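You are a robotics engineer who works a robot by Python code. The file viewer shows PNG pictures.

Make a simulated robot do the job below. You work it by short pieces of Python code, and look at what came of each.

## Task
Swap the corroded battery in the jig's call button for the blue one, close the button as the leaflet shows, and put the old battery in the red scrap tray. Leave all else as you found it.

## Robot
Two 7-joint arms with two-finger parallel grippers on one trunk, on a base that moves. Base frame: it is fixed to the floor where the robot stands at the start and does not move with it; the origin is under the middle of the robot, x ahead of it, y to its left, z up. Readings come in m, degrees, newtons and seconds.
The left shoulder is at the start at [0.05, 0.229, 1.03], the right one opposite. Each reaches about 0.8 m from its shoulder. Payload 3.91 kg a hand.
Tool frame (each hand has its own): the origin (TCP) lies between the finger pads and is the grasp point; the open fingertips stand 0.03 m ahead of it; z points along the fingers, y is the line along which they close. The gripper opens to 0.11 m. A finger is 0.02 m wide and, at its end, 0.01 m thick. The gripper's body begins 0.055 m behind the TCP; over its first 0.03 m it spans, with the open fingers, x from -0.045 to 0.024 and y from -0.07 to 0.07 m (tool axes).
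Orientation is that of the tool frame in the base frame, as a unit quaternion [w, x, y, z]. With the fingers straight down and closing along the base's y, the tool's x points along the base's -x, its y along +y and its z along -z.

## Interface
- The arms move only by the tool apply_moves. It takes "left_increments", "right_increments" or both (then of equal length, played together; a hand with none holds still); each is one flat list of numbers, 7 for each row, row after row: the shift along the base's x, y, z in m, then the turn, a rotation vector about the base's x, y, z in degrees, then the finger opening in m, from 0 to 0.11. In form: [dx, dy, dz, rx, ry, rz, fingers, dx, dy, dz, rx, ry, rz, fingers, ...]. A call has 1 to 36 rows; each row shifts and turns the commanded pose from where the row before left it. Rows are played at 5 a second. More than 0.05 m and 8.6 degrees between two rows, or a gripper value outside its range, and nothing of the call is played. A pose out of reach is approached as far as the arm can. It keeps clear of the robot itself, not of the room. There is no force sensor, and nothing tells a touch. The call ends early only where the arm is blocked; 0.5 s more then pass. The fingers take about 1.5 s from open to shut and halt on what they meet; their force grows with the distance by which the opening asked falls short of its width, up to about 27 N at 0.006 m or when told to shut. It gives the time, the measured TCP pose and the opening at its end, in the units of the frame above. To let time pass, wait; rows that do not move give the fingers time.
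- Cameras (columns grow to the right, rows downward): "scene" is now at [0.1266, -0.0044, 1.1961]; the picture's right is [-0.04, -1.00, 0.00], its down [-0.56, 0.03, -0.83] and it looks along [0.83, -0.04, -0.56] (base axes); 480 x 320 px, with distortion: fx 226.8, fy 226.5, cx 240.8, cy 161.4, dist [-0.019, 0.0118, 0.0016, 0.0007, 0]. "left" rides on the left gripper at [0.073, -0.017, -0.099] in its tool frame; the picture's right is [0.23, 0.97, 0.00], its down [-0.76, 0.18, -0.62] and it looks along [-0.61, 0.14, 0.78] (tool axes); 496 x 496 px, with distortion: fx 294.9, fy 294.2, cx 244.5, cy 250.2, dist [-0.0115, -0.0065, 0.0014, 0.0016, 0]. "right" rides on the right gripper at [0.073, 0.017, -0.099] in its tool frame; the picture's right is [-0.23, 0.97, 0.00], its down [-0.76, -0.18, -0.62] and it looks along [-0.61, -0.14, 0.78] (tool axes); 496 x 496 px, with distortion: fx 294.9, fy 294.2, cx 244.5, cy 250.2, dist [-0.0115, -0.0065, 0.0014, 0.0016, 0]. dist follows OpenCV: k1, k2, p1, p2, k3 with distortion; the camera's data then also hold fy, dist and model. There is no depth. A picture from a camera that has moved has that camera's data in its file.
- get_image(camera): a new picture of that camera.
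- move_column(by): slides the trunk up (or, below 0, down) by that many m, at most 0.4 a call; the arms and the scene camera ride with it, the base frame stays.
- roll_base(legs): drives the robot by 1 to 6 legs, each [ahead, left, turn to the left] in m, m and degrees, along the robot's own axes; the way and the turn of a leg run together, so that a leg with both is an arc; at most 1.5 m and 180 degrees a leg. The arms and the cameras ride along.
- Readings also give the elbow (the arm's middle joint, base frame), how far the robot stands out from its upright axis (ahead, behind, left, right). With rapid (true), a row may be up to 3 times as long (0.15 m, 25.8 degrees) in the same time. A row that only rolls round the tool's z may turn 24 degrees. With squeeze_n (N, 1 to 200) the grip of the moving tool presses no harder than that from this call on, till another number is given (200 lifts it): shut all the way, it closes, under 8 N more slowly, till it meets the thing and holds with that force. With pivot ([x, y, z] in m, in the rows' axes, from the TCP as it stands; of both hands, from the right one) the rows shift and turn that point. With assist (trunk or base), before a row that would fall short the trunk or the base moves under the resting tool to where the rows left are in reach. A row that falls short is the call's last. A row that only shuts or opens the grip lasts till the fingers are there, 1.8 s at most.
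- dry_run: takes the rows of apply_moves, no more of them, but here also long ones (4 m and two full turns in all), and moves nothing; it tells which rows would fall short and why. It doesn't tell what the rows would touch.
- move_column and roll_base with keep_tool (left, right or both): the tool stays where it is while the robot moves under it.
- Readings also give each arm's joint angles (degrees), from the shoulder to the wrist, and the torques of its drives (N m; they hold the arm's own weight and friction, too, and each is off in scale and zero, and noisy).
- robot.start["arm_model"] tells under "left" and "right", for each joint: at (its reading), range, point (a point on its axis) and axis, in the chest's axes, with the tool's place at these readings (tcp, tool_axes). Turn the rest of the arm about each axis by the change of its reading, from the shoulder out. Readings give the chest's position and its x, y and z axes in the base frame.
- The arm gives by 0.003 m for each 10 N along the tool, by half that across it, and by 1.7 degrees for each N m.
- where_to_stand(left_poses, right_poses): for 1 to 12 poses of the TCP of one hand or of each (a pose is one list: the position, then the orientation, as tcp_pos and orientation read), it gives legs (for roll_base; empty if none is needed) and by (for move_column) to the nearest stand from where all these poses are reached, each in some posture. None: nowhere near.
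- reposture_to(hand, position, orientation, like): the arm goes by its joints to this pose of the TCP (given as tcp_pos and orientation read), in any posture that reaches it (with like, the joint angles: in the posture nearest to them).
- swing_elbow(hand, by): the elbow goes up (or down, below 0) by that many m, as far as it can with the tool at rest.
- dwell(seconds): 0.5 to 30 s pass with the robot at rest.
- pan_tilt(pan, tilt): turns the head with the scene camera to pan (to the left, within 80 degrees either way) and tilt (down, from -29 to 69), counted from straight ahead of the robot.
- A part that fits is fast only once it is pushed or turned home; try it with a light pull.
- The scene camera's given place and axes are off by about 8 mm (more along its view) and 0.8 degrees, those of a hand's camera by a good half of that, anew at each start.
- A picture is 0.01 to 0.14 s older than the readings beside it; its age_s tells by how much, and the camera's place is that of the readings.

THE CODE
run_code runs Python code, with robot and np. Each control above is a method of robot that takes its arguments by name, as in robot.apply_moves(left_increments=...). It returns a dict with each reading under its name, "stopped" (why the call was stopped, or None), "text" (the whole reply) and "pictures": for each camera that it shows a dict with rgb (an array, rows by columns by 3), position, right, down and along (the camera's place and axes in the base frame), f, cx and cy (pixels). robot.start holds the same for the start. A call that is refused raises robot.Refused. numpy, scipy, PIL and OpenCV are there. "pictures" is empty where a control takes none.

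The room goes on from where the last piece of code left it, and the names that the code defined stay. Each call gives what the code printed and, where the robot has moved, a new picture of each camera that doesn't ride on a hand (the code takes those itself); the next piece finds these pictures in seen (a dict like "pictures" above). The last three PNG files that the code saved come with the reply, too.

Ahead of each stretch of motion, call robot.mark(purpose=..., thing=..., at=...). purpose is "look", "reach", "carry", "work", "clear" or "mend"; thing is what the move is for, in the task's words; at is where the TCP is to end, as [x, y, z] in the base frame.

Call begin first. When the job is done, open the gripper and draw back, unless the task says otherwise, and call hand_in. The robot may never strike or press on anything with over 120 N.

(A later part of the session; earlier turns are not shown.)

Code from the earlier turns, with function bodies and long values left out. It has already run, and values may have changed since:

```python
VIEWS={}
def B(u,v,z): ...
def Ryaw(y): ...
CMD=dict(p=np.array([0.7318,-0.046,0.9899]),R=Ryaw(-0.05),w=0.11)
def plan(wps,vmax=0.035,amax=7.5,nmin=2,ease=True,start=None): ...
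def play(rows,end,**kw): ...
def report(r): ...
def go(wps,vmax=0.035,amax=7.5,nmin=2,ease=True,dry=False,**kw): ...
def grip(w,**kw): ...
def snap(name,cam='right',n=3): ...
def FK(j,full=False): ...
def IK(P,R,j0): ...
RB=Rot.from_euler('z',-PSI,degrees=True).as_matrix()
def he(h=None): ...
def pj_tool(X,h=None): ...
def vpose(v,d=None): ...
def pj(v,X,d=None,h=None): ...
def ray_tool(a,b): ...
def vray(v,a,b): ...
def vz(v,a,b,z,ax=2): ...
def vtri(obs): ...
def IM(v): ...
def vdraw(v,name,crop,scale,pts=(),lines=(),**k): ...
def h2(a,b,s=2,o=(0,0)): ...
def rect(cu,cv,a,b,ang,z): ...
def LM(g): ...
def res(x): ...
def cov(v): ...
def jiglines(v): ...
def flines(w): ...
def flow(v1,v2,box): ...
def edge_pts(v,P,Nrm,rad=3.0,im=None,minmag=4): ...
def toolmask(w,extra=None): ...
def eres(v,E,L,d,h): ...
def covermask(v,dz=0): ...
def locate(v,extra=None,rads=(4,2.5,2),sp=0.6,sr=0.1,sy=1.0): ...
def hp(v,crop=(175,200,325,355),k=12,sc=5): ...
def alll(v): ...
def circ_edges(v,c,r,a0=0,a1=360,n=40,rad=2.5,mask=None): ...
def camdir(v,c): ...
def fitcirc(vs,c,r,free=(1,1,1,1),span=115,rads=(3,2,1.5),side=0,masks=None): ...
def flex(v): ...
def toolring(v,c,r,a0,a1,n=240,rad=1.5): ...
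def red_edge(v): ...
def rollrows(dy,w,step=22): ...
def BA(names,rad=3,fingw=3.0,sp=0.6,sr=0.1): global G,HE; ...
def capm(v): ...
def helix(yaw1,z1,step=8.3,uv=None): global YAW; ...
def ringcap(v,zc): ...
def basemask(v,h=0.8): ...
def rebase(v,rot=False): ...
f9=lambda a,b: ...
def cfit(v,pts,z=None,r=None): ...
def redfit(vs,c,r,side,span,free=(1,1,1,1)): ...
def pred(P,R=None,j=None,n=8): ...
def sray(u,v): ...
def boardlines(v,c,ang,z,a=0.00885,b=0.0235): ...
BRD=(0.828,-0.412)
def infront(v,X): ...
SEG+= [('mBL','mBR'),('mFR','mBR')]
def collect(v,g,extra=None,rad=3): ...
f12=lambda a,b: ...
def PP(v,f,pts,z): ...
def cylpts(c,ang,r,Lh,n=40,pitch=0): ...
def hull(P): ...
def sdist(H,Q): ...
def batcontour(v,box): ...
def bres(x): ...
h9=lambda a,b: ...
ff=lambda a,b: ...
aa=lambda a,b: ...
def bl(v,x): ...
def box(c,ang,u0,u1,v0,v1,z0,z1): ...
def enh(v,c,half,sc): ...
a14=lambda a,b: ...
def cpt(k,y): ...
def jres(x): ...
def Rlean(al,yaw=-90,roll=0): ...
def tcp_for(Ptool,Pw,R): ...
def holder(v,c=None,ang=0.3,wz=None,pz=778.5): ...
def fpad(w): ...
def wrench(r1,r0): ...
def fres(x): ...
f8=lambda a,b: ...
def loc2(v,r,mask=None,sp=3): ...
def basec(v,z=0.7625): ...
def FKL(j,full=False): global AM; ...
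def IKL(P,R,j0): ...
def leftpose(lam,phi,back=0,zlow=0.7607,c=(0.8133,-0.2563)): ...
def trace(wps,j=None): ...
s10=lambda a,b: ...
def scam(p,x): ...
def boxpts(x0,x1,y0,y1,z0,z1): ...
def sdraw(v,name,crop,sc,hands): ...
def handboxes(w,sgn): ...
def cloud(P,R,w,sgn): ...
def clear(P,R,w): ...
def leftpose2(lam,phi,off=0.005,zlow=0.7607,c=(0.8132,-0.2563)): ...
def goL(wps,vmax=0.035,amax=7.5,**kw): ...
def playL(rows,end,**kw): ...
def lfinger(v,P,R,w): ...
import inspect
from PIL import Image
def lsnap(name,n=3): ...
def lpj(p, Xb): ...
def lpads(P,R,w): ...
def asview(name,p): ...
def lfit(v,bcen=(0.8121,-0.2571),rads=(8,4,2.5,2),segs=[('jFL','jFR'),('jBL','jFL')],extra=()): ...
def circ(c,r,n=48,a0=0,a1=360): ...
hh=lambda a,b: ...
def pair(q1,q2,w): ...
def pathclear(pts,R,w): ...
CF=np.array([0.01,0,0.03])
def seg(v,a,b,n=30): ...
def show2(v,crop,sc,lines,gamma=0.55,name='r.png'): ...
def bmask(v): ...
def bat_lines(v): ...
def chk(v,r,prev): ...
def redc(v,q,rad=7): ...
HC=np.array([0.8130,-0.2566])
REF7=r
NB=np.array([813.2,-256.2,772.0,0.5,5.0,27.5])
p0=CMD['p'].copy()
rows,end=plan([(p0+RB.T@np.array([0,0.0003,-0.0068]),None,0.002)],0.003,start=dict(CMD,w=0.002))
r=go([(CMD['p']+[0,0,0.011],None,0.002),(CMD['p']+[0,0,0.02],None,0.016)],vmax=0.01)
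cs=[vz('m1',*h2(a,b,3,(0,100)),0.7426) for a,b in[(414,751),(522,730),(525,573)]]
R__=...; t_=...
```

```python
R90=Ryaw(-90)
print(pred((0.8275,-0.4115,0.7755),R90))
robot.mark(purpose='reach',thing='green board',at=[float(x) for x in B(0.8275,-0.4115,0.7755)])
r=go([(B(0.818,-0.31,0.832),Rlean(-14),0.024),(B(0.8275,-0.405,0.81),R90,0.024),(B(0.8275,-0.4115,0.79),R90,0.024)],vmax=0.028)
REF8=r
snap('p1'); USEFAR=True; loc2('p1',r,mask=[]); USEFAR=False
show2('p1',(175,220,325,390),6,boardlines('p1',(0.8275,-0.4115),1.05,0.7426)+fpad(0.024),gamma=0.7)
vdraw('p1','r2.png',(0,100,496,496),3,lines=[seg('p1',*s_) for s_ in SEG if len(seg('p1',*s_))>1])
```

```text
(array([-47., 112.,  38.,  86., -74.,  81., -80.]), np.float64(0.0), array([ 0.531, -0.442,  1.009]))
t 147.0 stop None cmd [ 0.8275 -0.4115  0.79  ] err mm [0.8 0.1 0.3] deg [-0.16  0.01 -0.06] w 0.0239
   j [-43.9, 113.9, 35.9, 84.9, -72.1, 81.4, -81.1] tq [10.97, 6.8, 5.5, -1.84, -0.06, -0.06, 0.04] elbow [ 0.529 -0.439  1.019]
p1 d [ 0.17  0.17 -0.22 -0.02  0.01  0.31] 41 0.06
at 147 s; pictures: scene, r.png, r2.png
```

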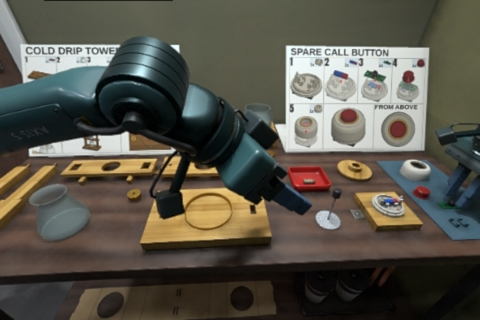

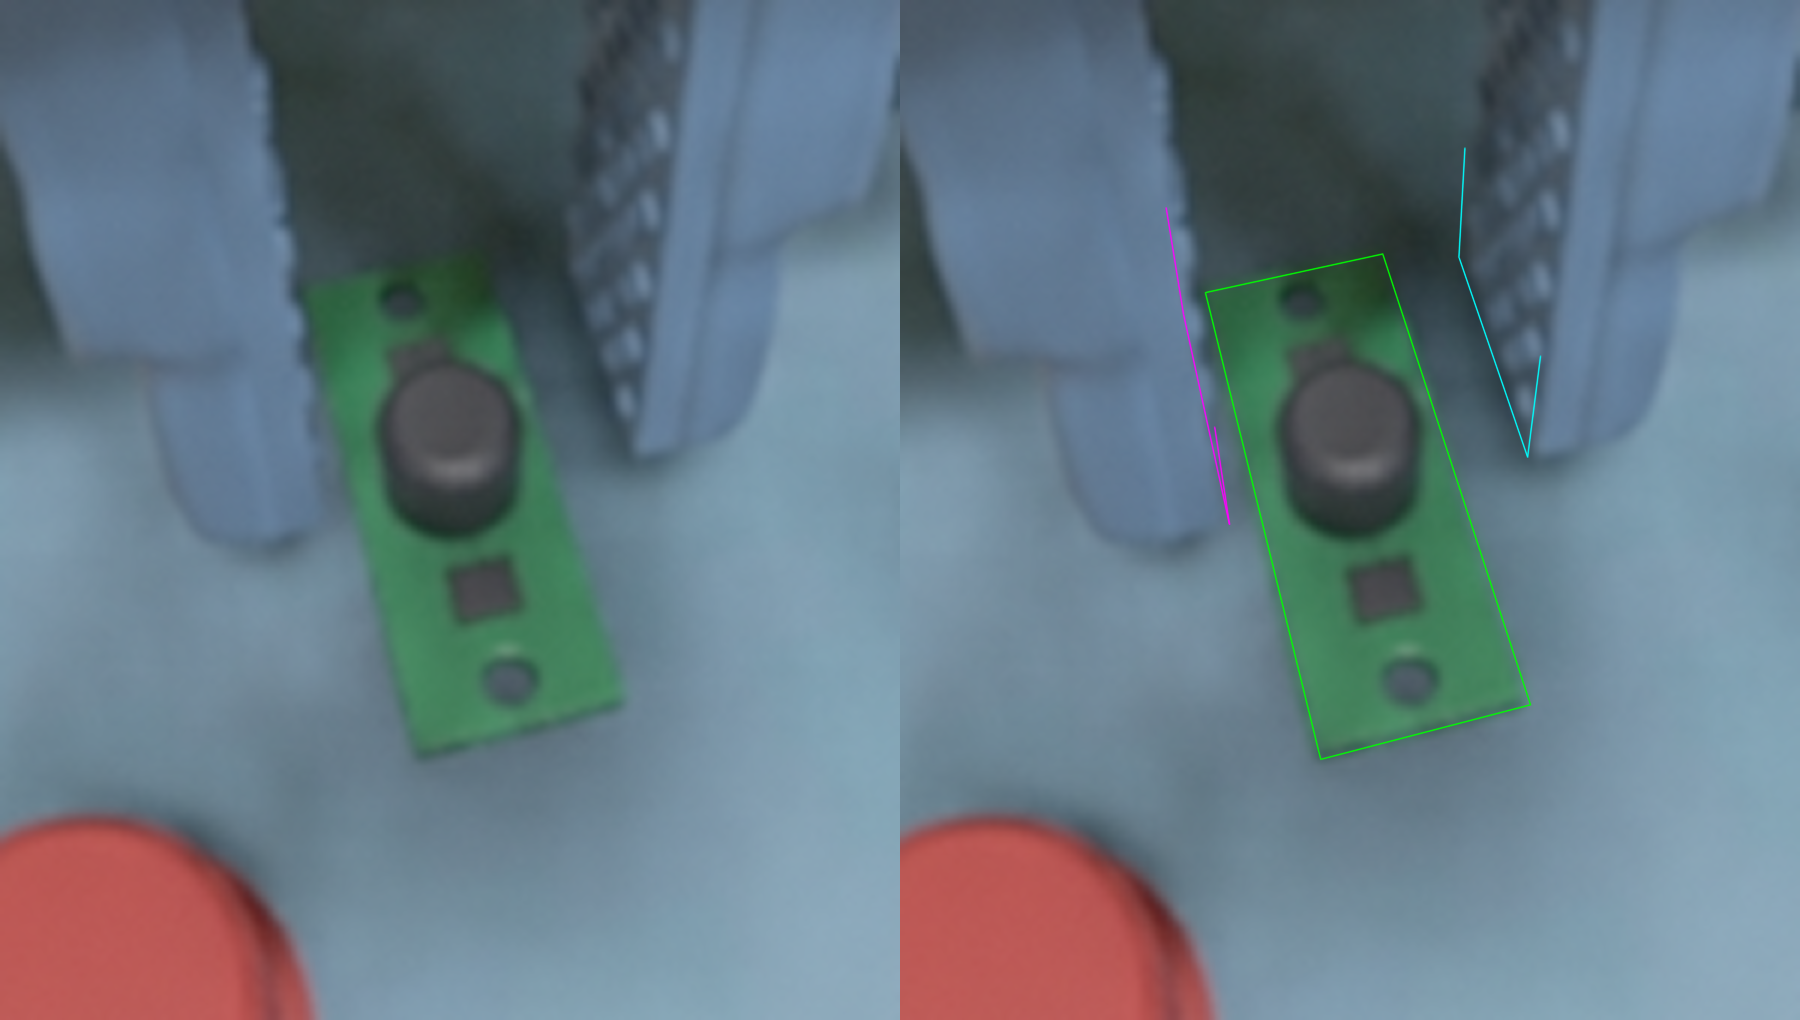

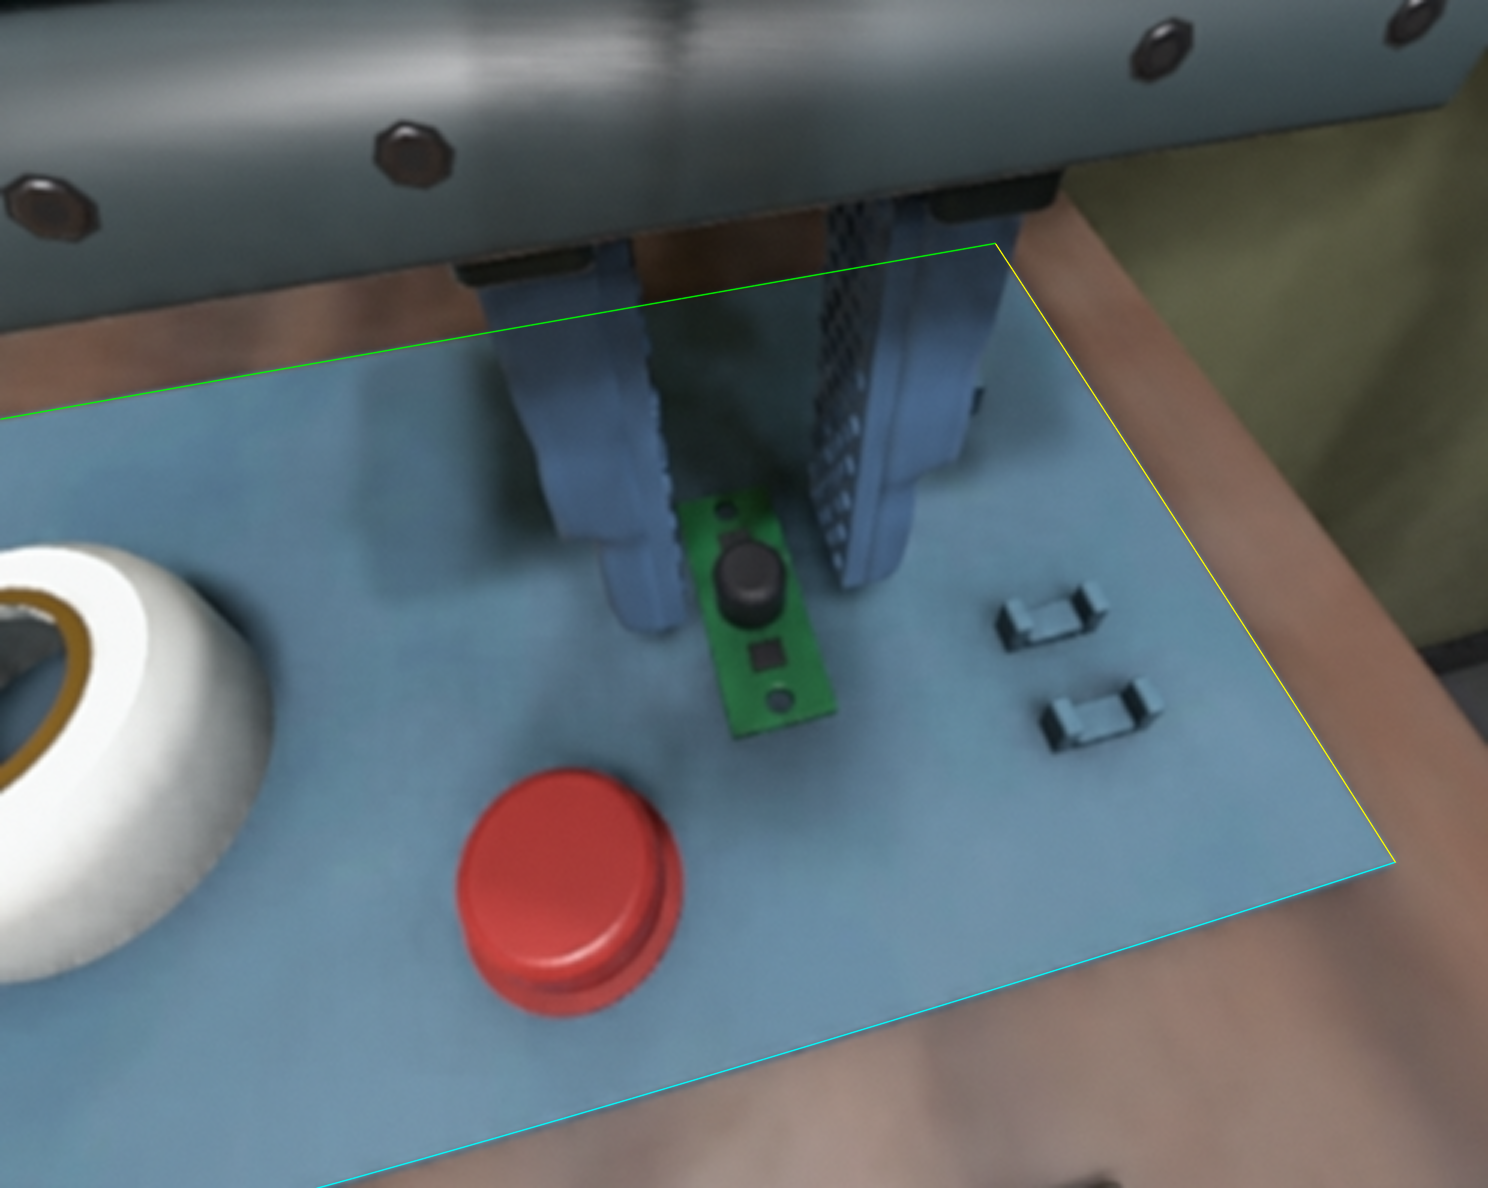

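```python
rebase('p1')
r=go([(B(0.8275,-0.4118,0.776),R90,0.021)],vmax=0.006)
print(wrench(r,REF8))
r=grip(0.0,squeeze_n=18)
print(wrench(r,REF8))
snap('p2'); VIEWS['p2']['d']=np.r_[0,0,0,VIEWS['p1']['d'][3:]]; USEFAR=True; locate('p2',[],rads=(4,3,2),sp=3,sr=0.12); USEFAR=False
print(vpose('p2')[0]*1000)
Image.fromarray(np.hstack([vdraw('p2',None,(175,220,325,390),6,gamma=0.7,lines=boardlines('p2',(0.8277,-0.4118),1.05,0.7426)),vdraw('g3',None,(175,220,325,390),6)])).save('r.png')
```

```text
t 148.2 stop None cmd [ 0.8275 -0.4118  0.776 ] err mm [ 1.3 -1.4  1.1] deg [-0.25 -0.06 -0.13] w 0.0218
   j [-45.3, 113.8, 35.3, 85.1, -72.5, 79.4, -81.1] tq [10.24, 6.43, 5.53, -1.76, -0.01, -0.04, 0.05] elbow [ 0.533 -0.439  1.017]
(array([ 0.1, -0.1,  0.8]), array([-0.02, -0.  ,  0.01]))
t 149.2 stop None cmd [ 0.8275 -0.4118  0.776 ] err mm [ 1.2 -1.4  1. ] deg [-0.18 -0.15 -0.13] w 0.0116
   j [-45.3, 113.8, 35.3, 85.1, -72.5, 79.4, -81.1] tq [10.45, 7.01, 5.68, -2.03, 0.01, 0.01, 0.02] elbow [ 0.533 -0.438  1.016]
(array([-0.1, -0.1, -0.1]), array([-0.05, -0.08, -0.02]))
p2 d [ 0.26 -0.54  0.1  -0.04 -0.    0.25] 39 0.07
[ 827.7573 -412.3423  776.0975]
at 149 s; pictures: scene, r.png
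```

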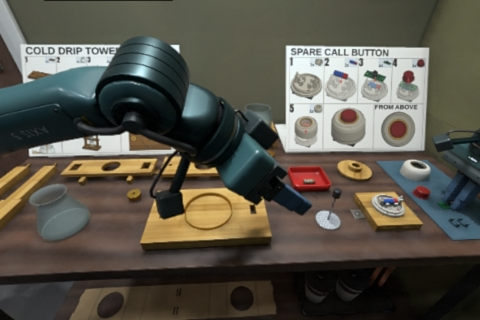

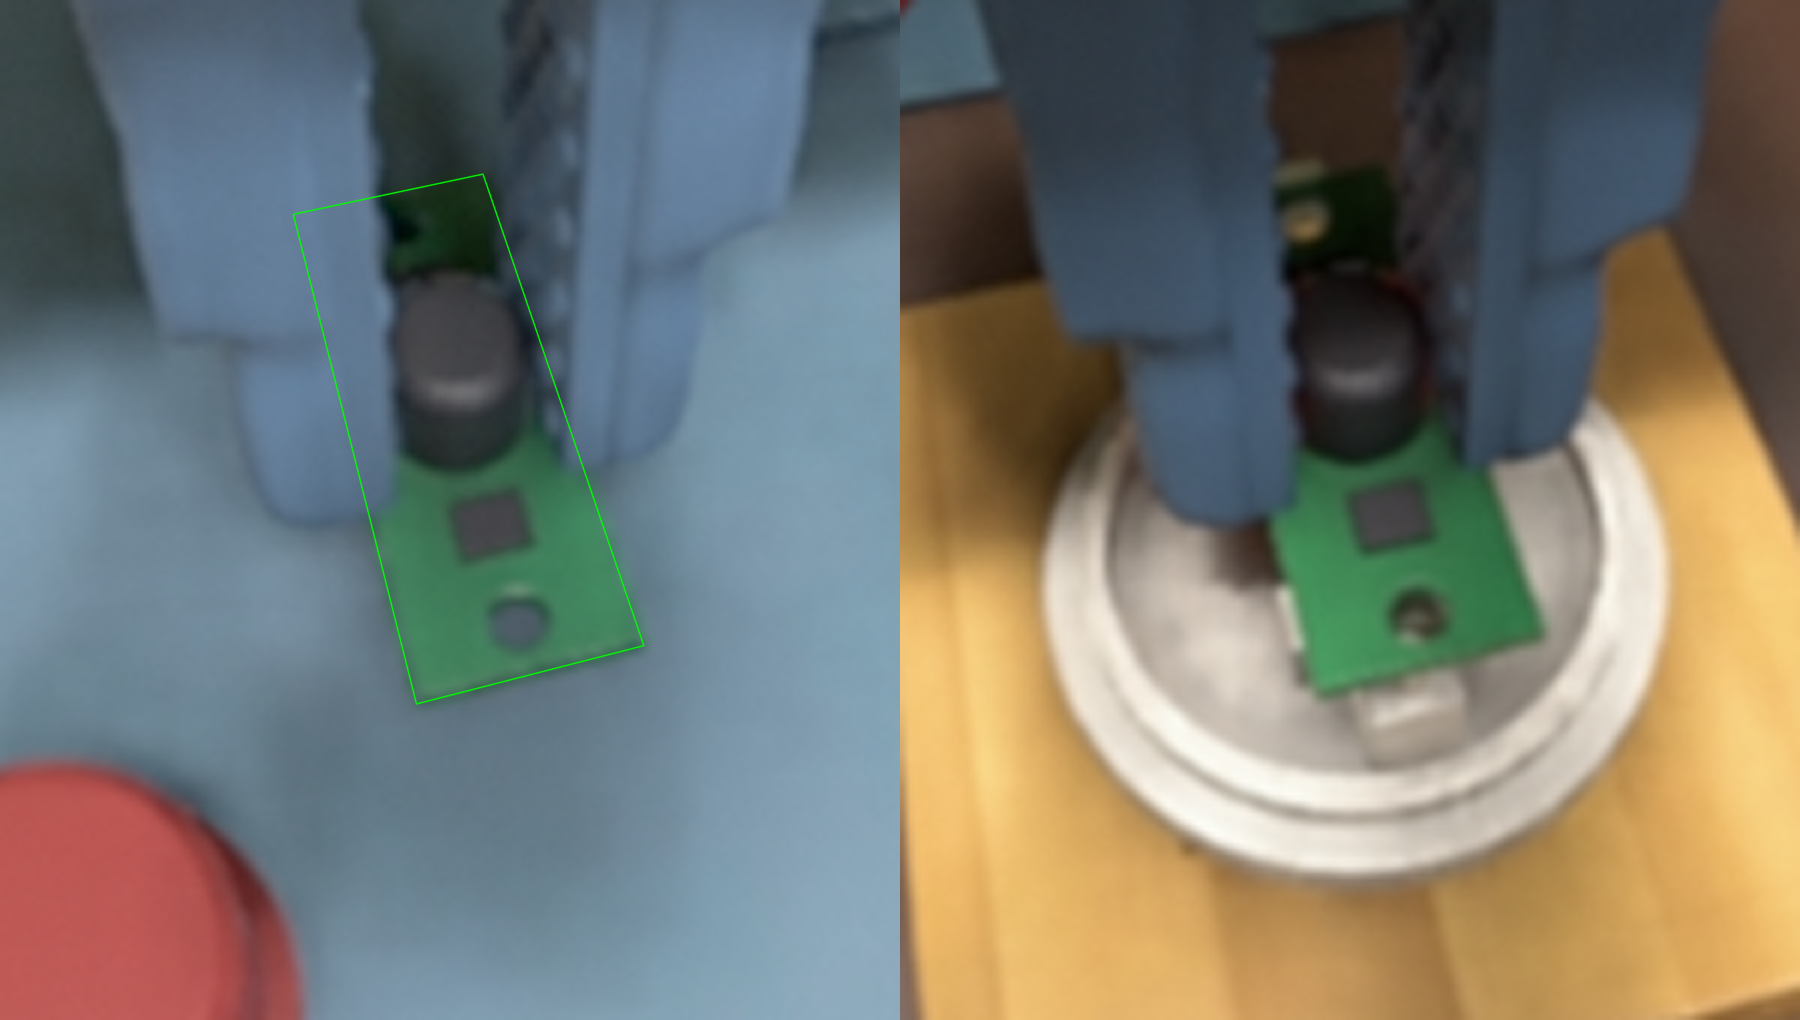

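```python
def plusmarks(v,z=0.7638):
    out=[]
    for X in([827.7,-267.4],[798.6,-267.6]):
        q=pj(v,np.array([*X,z*1000])/1000)[0]; q=redc(v,q); q=redc(v,q); out.append(vz(v,*q,z)*1000)
    a,b=out; return ((a+b)/2).round(2),round(np.degrees(np.arctan2((a-b)[1],(a-b)[0])),2)
for v in['t4','n1','n2','n5','n8']: print(v,plusmarks(v))
for v in['g2','g3']: basec(v,0.7633)
Rb=Ryaw(-90.5)
robot.mark(purpose='carry',thing='green board (onto the two pins)',at=[float(x) for x in B(0.8132,-0.2568,0.8145)])
r=go([(CMD['p']+[0,0,0.02],None,None),(B(0.822,-0.35,0.83),Rb,None),(B(0.8135,-0.262,0.836),Rb,None),(B(0.813,-0.2568,0.8265),Rb,None)],vmax=0.024)
REF9=r
snap('p3'); loc2('p3',r,mask=basemask('p3',0.795)); x=basec('p3',0.7633); print(vpose('p3')[0]*1000)
Image.fromarray(np.hstack([vdraw('p3',None,(175,220,325,390),6,gamma=1),vdraw('g3',None,(175,220,325,390),6)])).save('r.png')
```

```text
t4 (array([ 813.21, -267.57,  763.8 ]), np.float64(0.37))
n1 (array([ 813.11, -267.5 ,  763.8 ]), np.float64(0.19))
n2 (array([ 813.09, -267.95,  763.8 ]), np.float64(0.23))
n5 (array([ 813.26, -267.77,  763.8 ]), np.float64(0.42))
n8 (array([ 813.33, -267.53,  763.8 ]), np.float64(0.42))
   base [ 812.2  -256.42  763.3    29.56] 0.06
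   base [ 812.18 -256.63  763.3    29.57] 0.06
t 151.4 stop None cmd [ 0.813  -0.2568  0.8265] err mm [ 2.  -1.3 -1.8] deg [-0.4   0.12 -0.04] w 0.0116
   j [-41.8, 123.8, 42.2, 103.6, -67.3, 80.2, -55.1] tq [10.8, 4.5, 5.54, -2.75, 0.02, -0.06, -0.02] elbow [ 0.562 -0.411  1.06 ]
p3 d [ 0.19 -2.17 -1.47 -0.07 -0.04  0.25] 89 0.09
   base [ 813.12 -256.53  763.3    29.53] 0.05
[ 813.1921 -258.9682  825.0312]
at 151 s; pictures: scene, r.png
```

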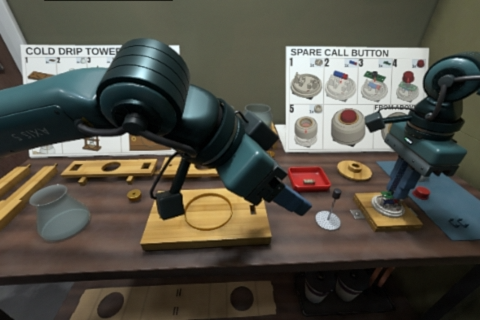

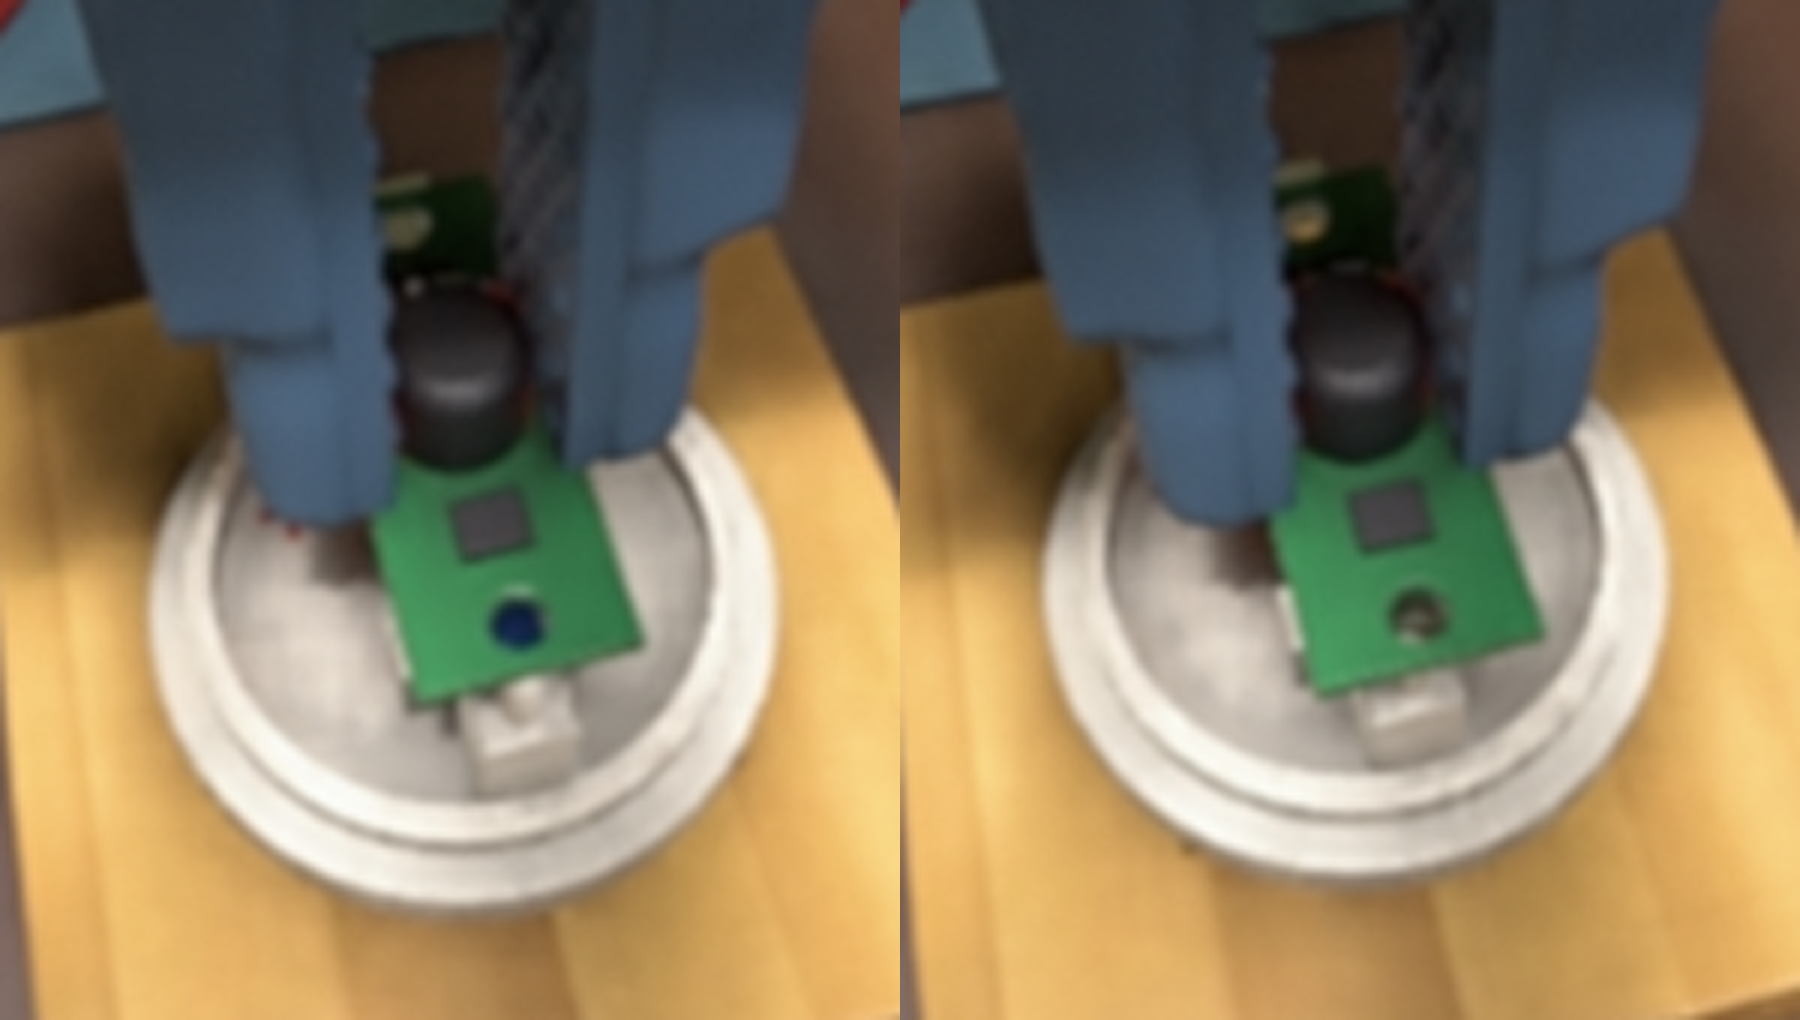

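```python
rebase('p3')
r=go([(B(0.8132,-0.2576,0.8235),Rb,None)],vmax=0.002)
print(wrench(r,REF9))
def chk2(v,r,prev,h=0.795):
    snap(v); VIEWS[v]['d']=np.r_[0,0,0,VIEWS[prev]['d'][3:]]; locate(v,basemask(v,h),rads=(5,3,2),sp=3,sr=0.12); x=basec(v,0.7633); t=vpose(v)[0]; print('tcp',(t*1000).round(2),'rel base',((t-x[:3])*1000).round(2)); return x
x=chk2('p4',r,'p3')
Image.fromarray(np.hstack([vdraw('p4',None,(200,235,300,370),8,gamma=1),vdraw('g3',None,(200,235,300,370),8)])).save('r.png')
```

```text
t 152.0 stop None cmd [ 0.8132 -0.2576  0.8235] err mm [1.7 0.9 2.1] deg [-0.41 -0.04  0.12] w 0.0116
   j [-41.9, 123.9, 42.2, 103.7, -67.2, 80.0, -54.9] tq [11.44, 4.54, 5.39, -2.51, -0.02, -0.03, 0.04] elbow [ 0.559 -0.407  1.058]
(array([ 0.5, -0. , -0.3]), array([0.06, 0.1 , 0.05]))
p4 d [ 0.28  0.08  1.33 -0.07 -0.05  0.25] 89 0.1
   base [ 813.13 -256.51  763.3    29.53] 0.05
tcp [ 813.48 -257.52  824.83] rel base [ 0.35 -1.01 61.53]
at 152 s; pictures: scene, r.png
```

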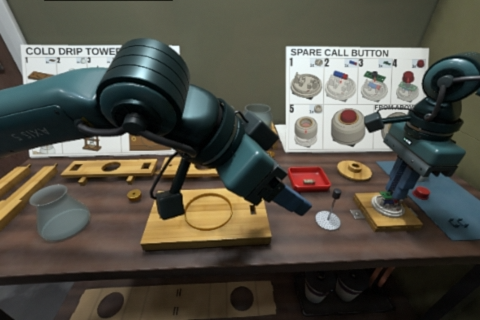

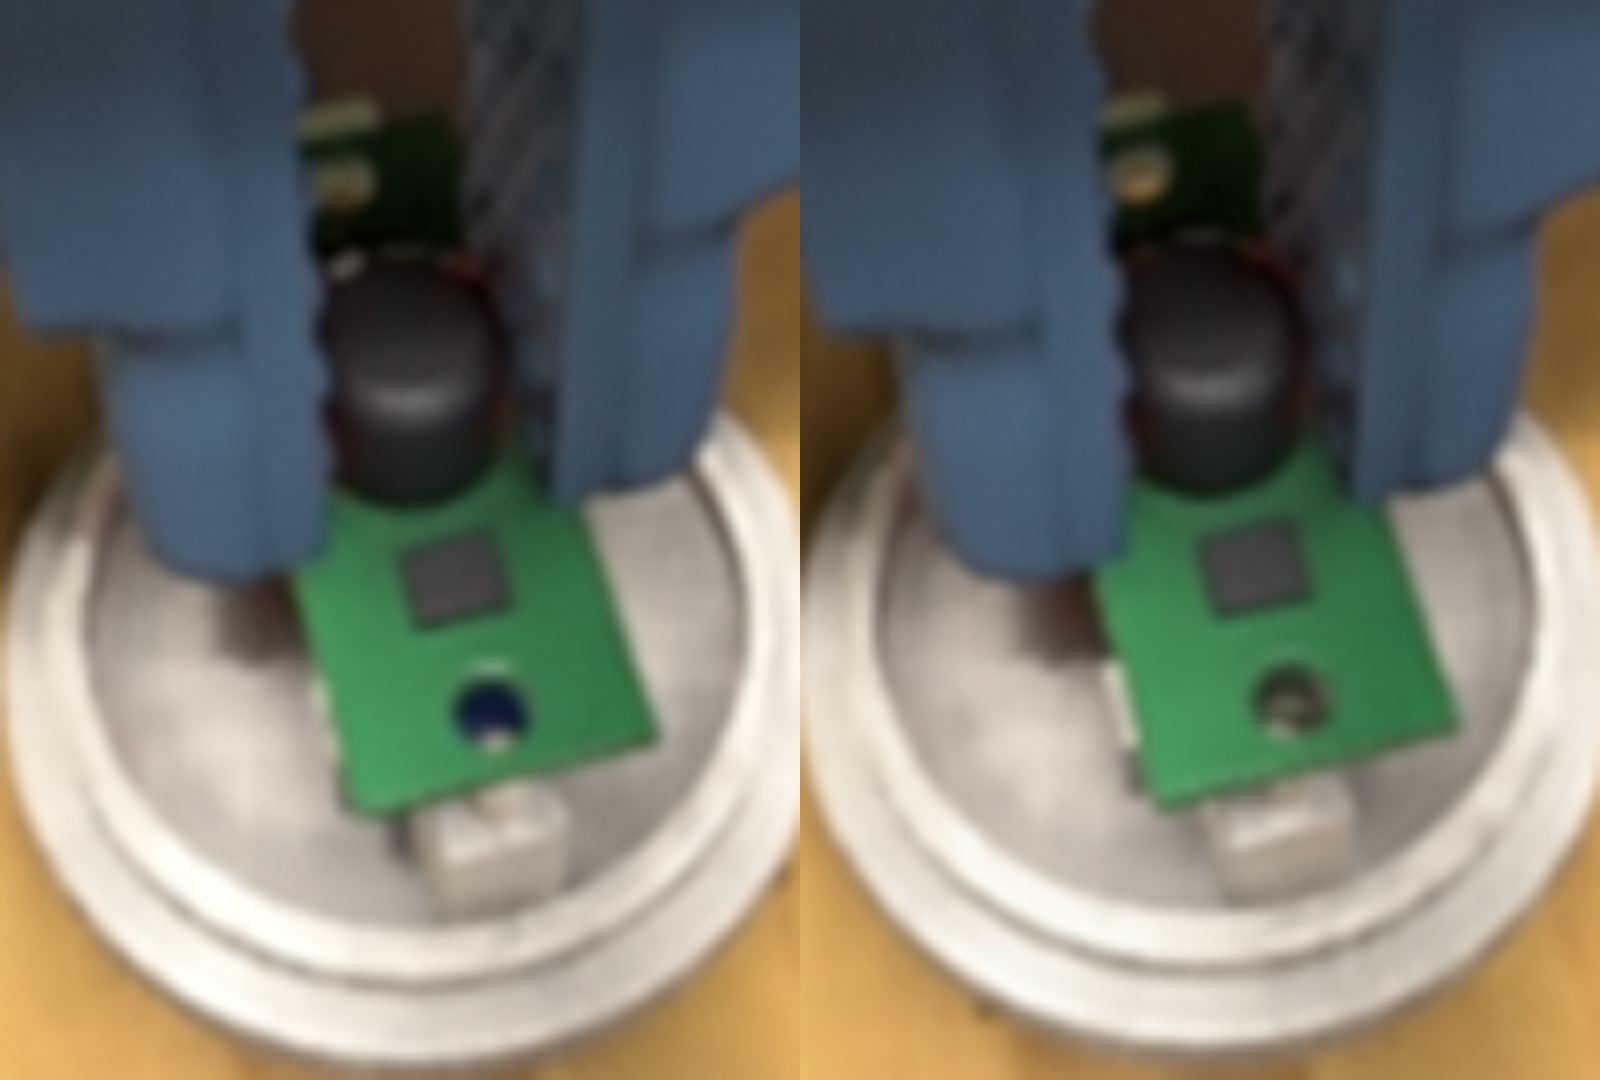

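```python
r=go([(B(0.8131,-0.2574,0.8168),Rb,None)],vmax=0.003)
print(wrench(r,REF9))
x=chk2('p5',r,'p4')
Image.fromarray(np.hstack([vdraw('p5',None,(200,235,300,370),8,gamma=1),vdraw('g2',None,(200,235,300,370),8)])).save('r.png')
```

```text
t 153.0 stop None cmd [ 0.8131 -0.2574  0.8168] err mm [1.6 0.6 2.1] deg [-0.25 -0.06 -0.04] w 0.0116
   j [-42.4, 123.9, 41.9, 104.0, -67.7, 79.1, -54.7] tq [10.44, 4.55, 5.32, -2.26, -0.07, -0.08, 0.05] elbow [ 0.557 -0.411  1.06 ]
(array([ 0.2, -0.5,  1.3]), array([0.15, 0.1 , 0.06]))
p5 d [ 0.31  0.13  2.09 -0.07 -0.06  0.23] 88 0.1
   base [ 813.13 -256.55  763.3    29.57] 0.06
tcp [ 813.41 -257.27  818.89] rel base [ 0.28 -0.71 55.59]
at 153 s; pictures: scene, r.png
```

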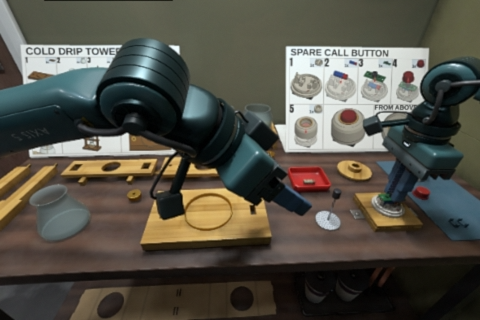

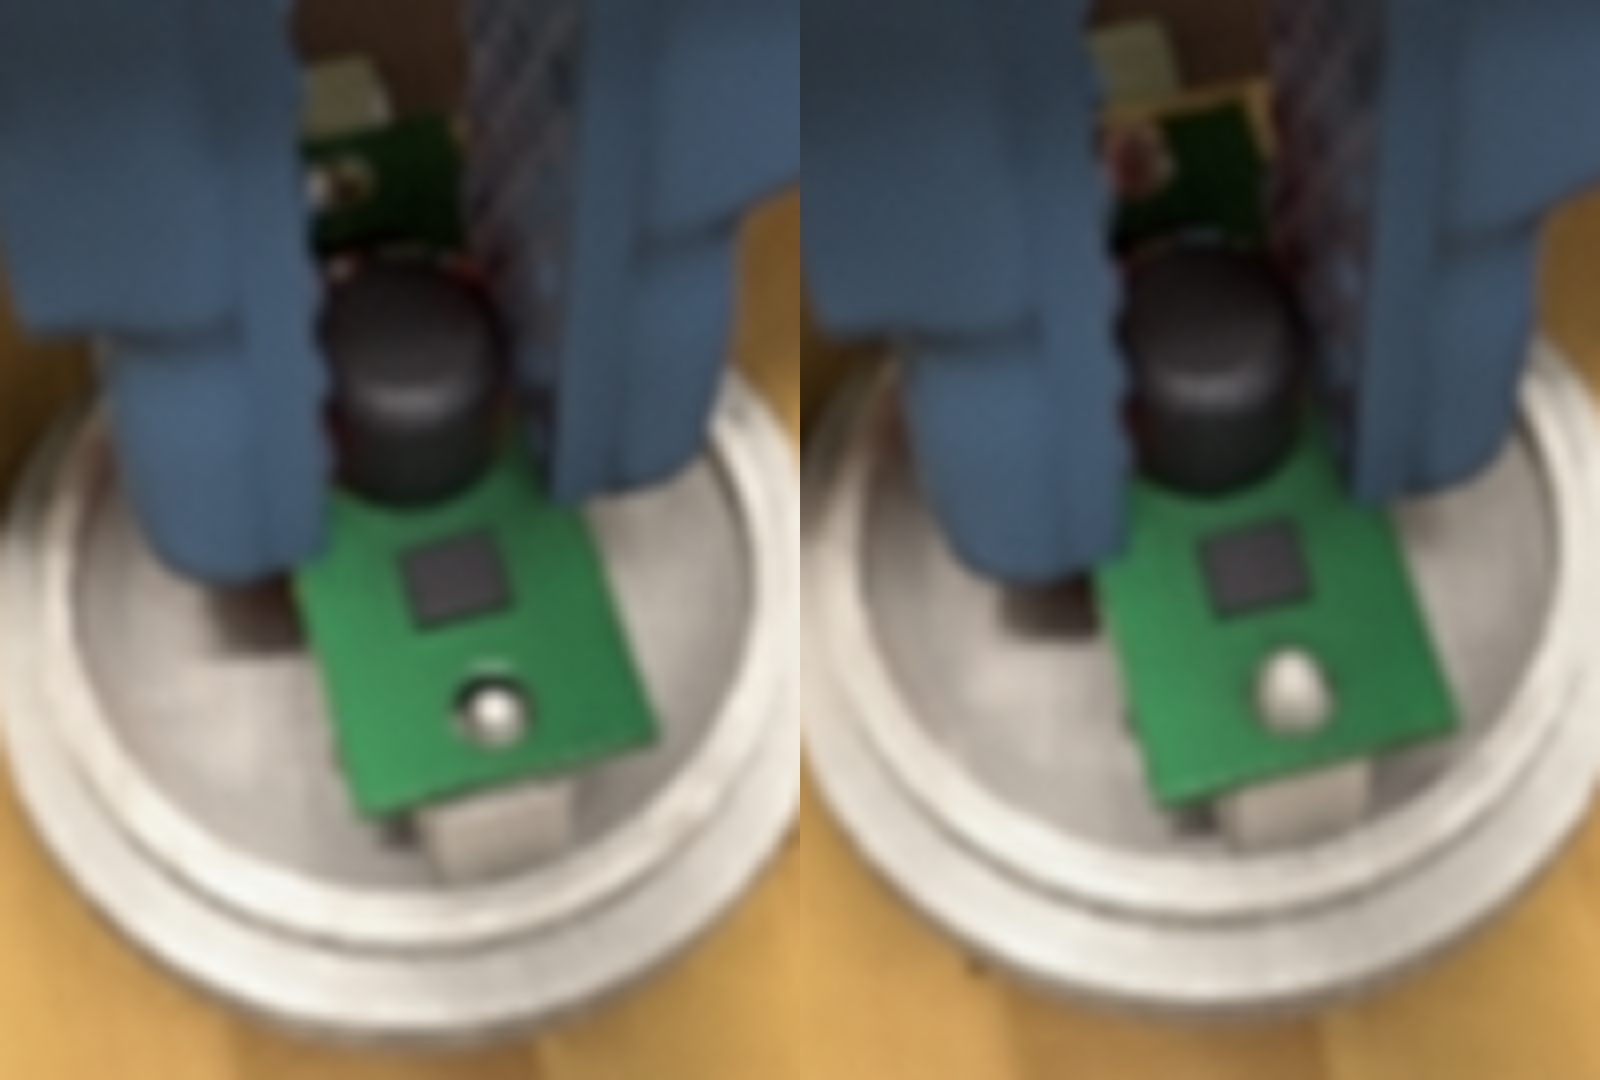

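```python
r=go([(CMD['p']+[0,0,-0.006],None,None)],vmax=0.003)
print(wrench(r,REF9))
x=chk2('p6',r,'p5')
Image.fromarray(np.hstack([vdraw('p6',None,(200,235,300,370),8,gamma=1),vdraw('g2',None,(200,235,300,370),8)])).save('r.png')
# cap's place on the mat
for v in['p1','p2']:
    x_,e=fitcirc([v],[0.865,-0.372,0.742],0.016,(1,1,0,1),span=70,rads=(5,3,2),masks={v:toolmask(VIEWS[v]['w'])}); print(v,(x_*1000).round(2),e)
Image.fromarray(np.hstack([vdraw(v,None,(175,200,325,390),6) for v in['e2','e3']])).save('r2.png')
```

```text
t 153.9 stop None cmd [ 0.8131 -0.2574  0.8108] err mm [ 1.5 -0.2  5.6] deg [-0.26 -0.22 -0.04] w 0.0116
   j [-42.8, 123.9, 41.6, 104.1, -68.0, 78.5, -54.6] tq [8.93, 4.41, 4.42, -1.83, -0.09, -0.2, 0.03] elbow [ 0.561 -0.409  1.055]
(array([-0.4, -0.9,  5.2]), array([0.17, 0.1 , 0.04]))
p6 d [ 0.53  0.19  3.99 -0.1  -0.08  0.21] 87 0.11
   base [ 813.14 -256.54  763.3    29.56] 0.04
tcp [ 813.63 -257.21  814.79] rel base [ 0.48 -0.67 51.49]
p1 [ 863.51 -371.63  742.     15.73] 0.03195659642539331
p2 [ 863.67 -371.61  742.     15.73] 0.040178171398393386
at 154 s; pictures: scene, r.png, r2.png
```

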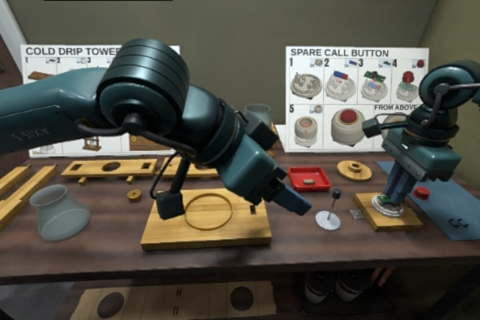

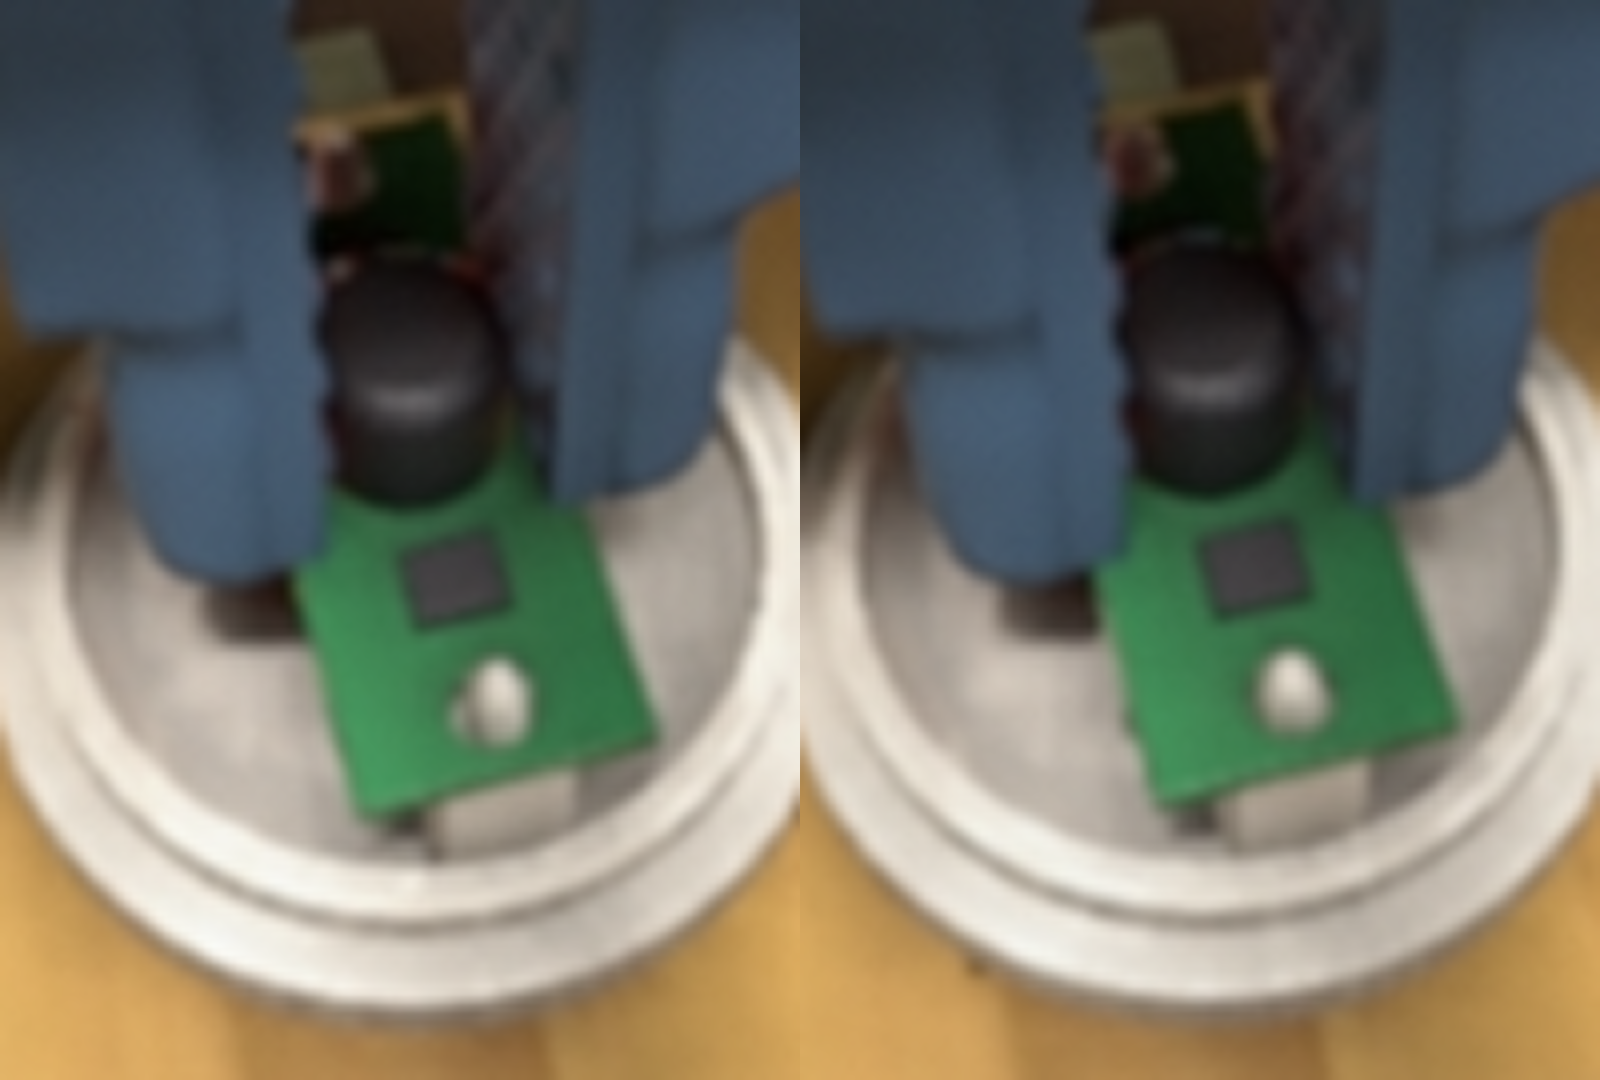

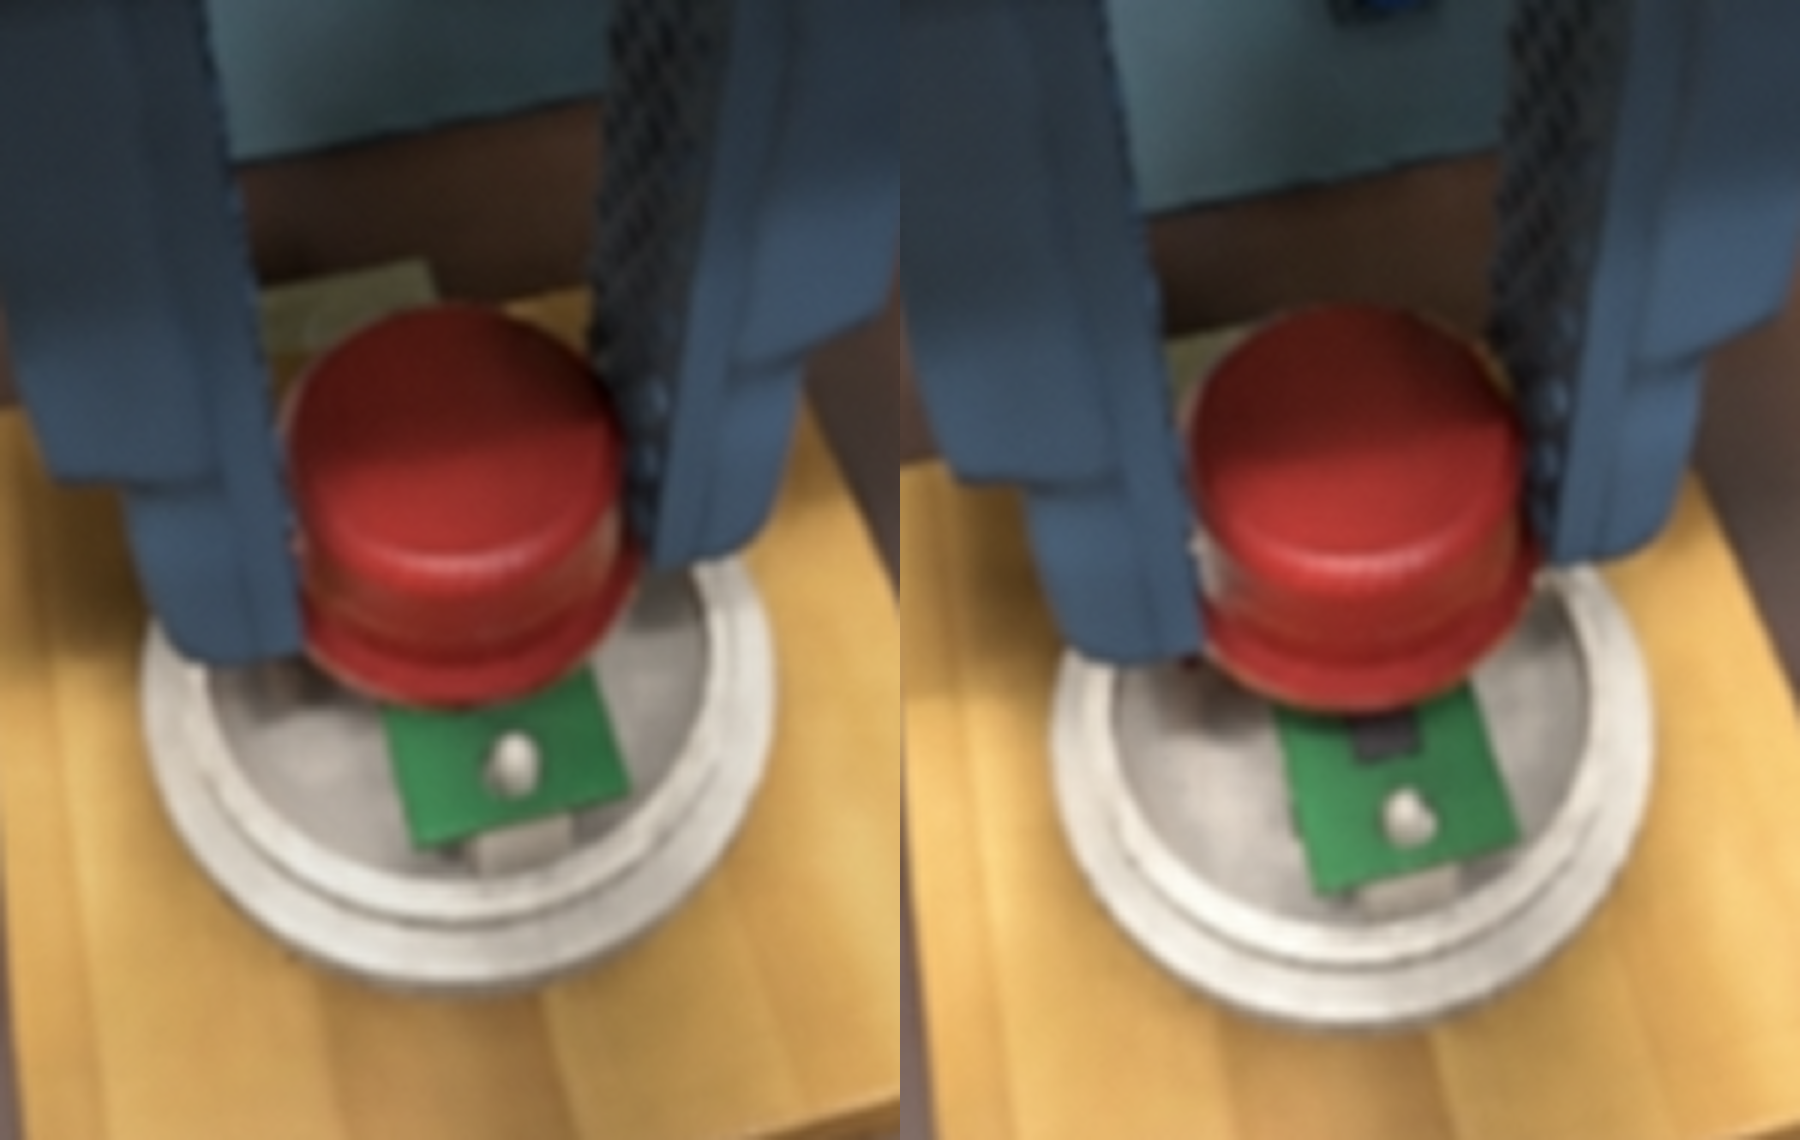

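```python
robot.mark(purpose='clear',thing='green board',at=[float(x) for x in CMD['p']+[0,0,0.02]])
rows,end=plan([(CMD['p']+[0,0,0.002],None,None)],0.004,nmin=1,ease=False)
r=play(rows+[[0,0,0,0,0,0,0.022]],dict(end,w=0.022))
rebase('p5'); CMD['p']=CMD['p']+[0,0,-0.004]
r=go([(CMD['p']+[0,0,0.016],None,0.03)],vmax=0.012)
x=chk2('p7',r,'p6')
robot.mark(purpose='reach',thing='red cap',at=[float(x) for x in B(0.8636,-0.3716,0.7768)])
r=go([(B(0.83,-0.30,0.832),R90,0.038),(B(0.8636,-0.368,0.81),R90,0.038),(B(0.8636,-0.3716,0.792),R90,0.038)],vmax=0.028)
REF10=r
snap('q1'); USEFAR=True; loc2('q1',r,mask=[pj('q1',np.r_[circ([.94,-.407,.741],.034),circ([.94,-.407,.78],.034)])]); USEFAR=False
x_,e=fitcirc(['q1'],[0.8636,-0.3716,0.742],0.0157,(1,1,0,1),span=70,rads=(4,3,2),masks={'q1':toolmask(0.038)}); print((x_*1000).round(2),e,vpose('q1')[0]*1000)
Image.fromarray(np.hstack([vdraw('p7',None,(175,220,325,390),6),vdraw('q1',None,(175,220,325,390),6,gamma=0.7,lines=fpad(0.038)+[pj('q1',circ(x_[:3],x_[3]))])])).save('r.png')
```

```text
t 154.6 stop None cmd [ 0.8131 -0.2574  0.8128] err mm [1.6 1.2 1.8] deg [-0.26 -0.22  0.12] w 0.0219
   j [-42.8, 123.9, 41.5, 104.2, -68.1, 78.4, -54.5] tq [10.57, 4.51, 5.48, -2.36, 0.03, -0.01, 0.02] elbow [ 0.561 -0.409  1.057]
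t 155.6 stop None cmd [ 0.8134 -0.2573  0.8309] err mm [ 1.4  1.1 -0.1] deg [-0.1  -0.23 -0.04] w 0.0306
   j [-41.0, 124.2, 42.1, 103.5, -66.6, 80.5, -55.0] tq [11.42, 5.49, 5.67, -2.9, 0.08, 0.07, -0.04] elbow [ 0.557 -0.409  1.064]
p7 d [ 0.04  0.54 -0.41 -0.09 -0.06  0.19] 85 0.12
   base [ 813.13 -256.52  763.3    29.54] 0.05
tcp [ 813.46 -256.73  830.48] rel base [ 0.32 -0.21 67.18]
t 157.5 stop None cmd [ 0.8636 -0.3716  0.792 ] err mm [-0.2 -1.   0.5] deg [ 0.16 -0.01 -0.13] w 0.0384
   j [-50.4, 122.3, 39.7, 80.7, -67.3, 79.0, -78.2] tq [12.59, 5.17, 5.22, -2.16, -0.06, 0.01, 0.08] elbow [ 0.574 -0.418  1.032]
q1 d [-2.07 -1.23 -3.08  0.03 -0.    0.13] 55 0.09
[ 861.82 -371.15  742.     15.39] 0.046326066681144515 [ 861.5275 -372.8275  788.9192]
at 157 s; pictures: scene, r.png
```

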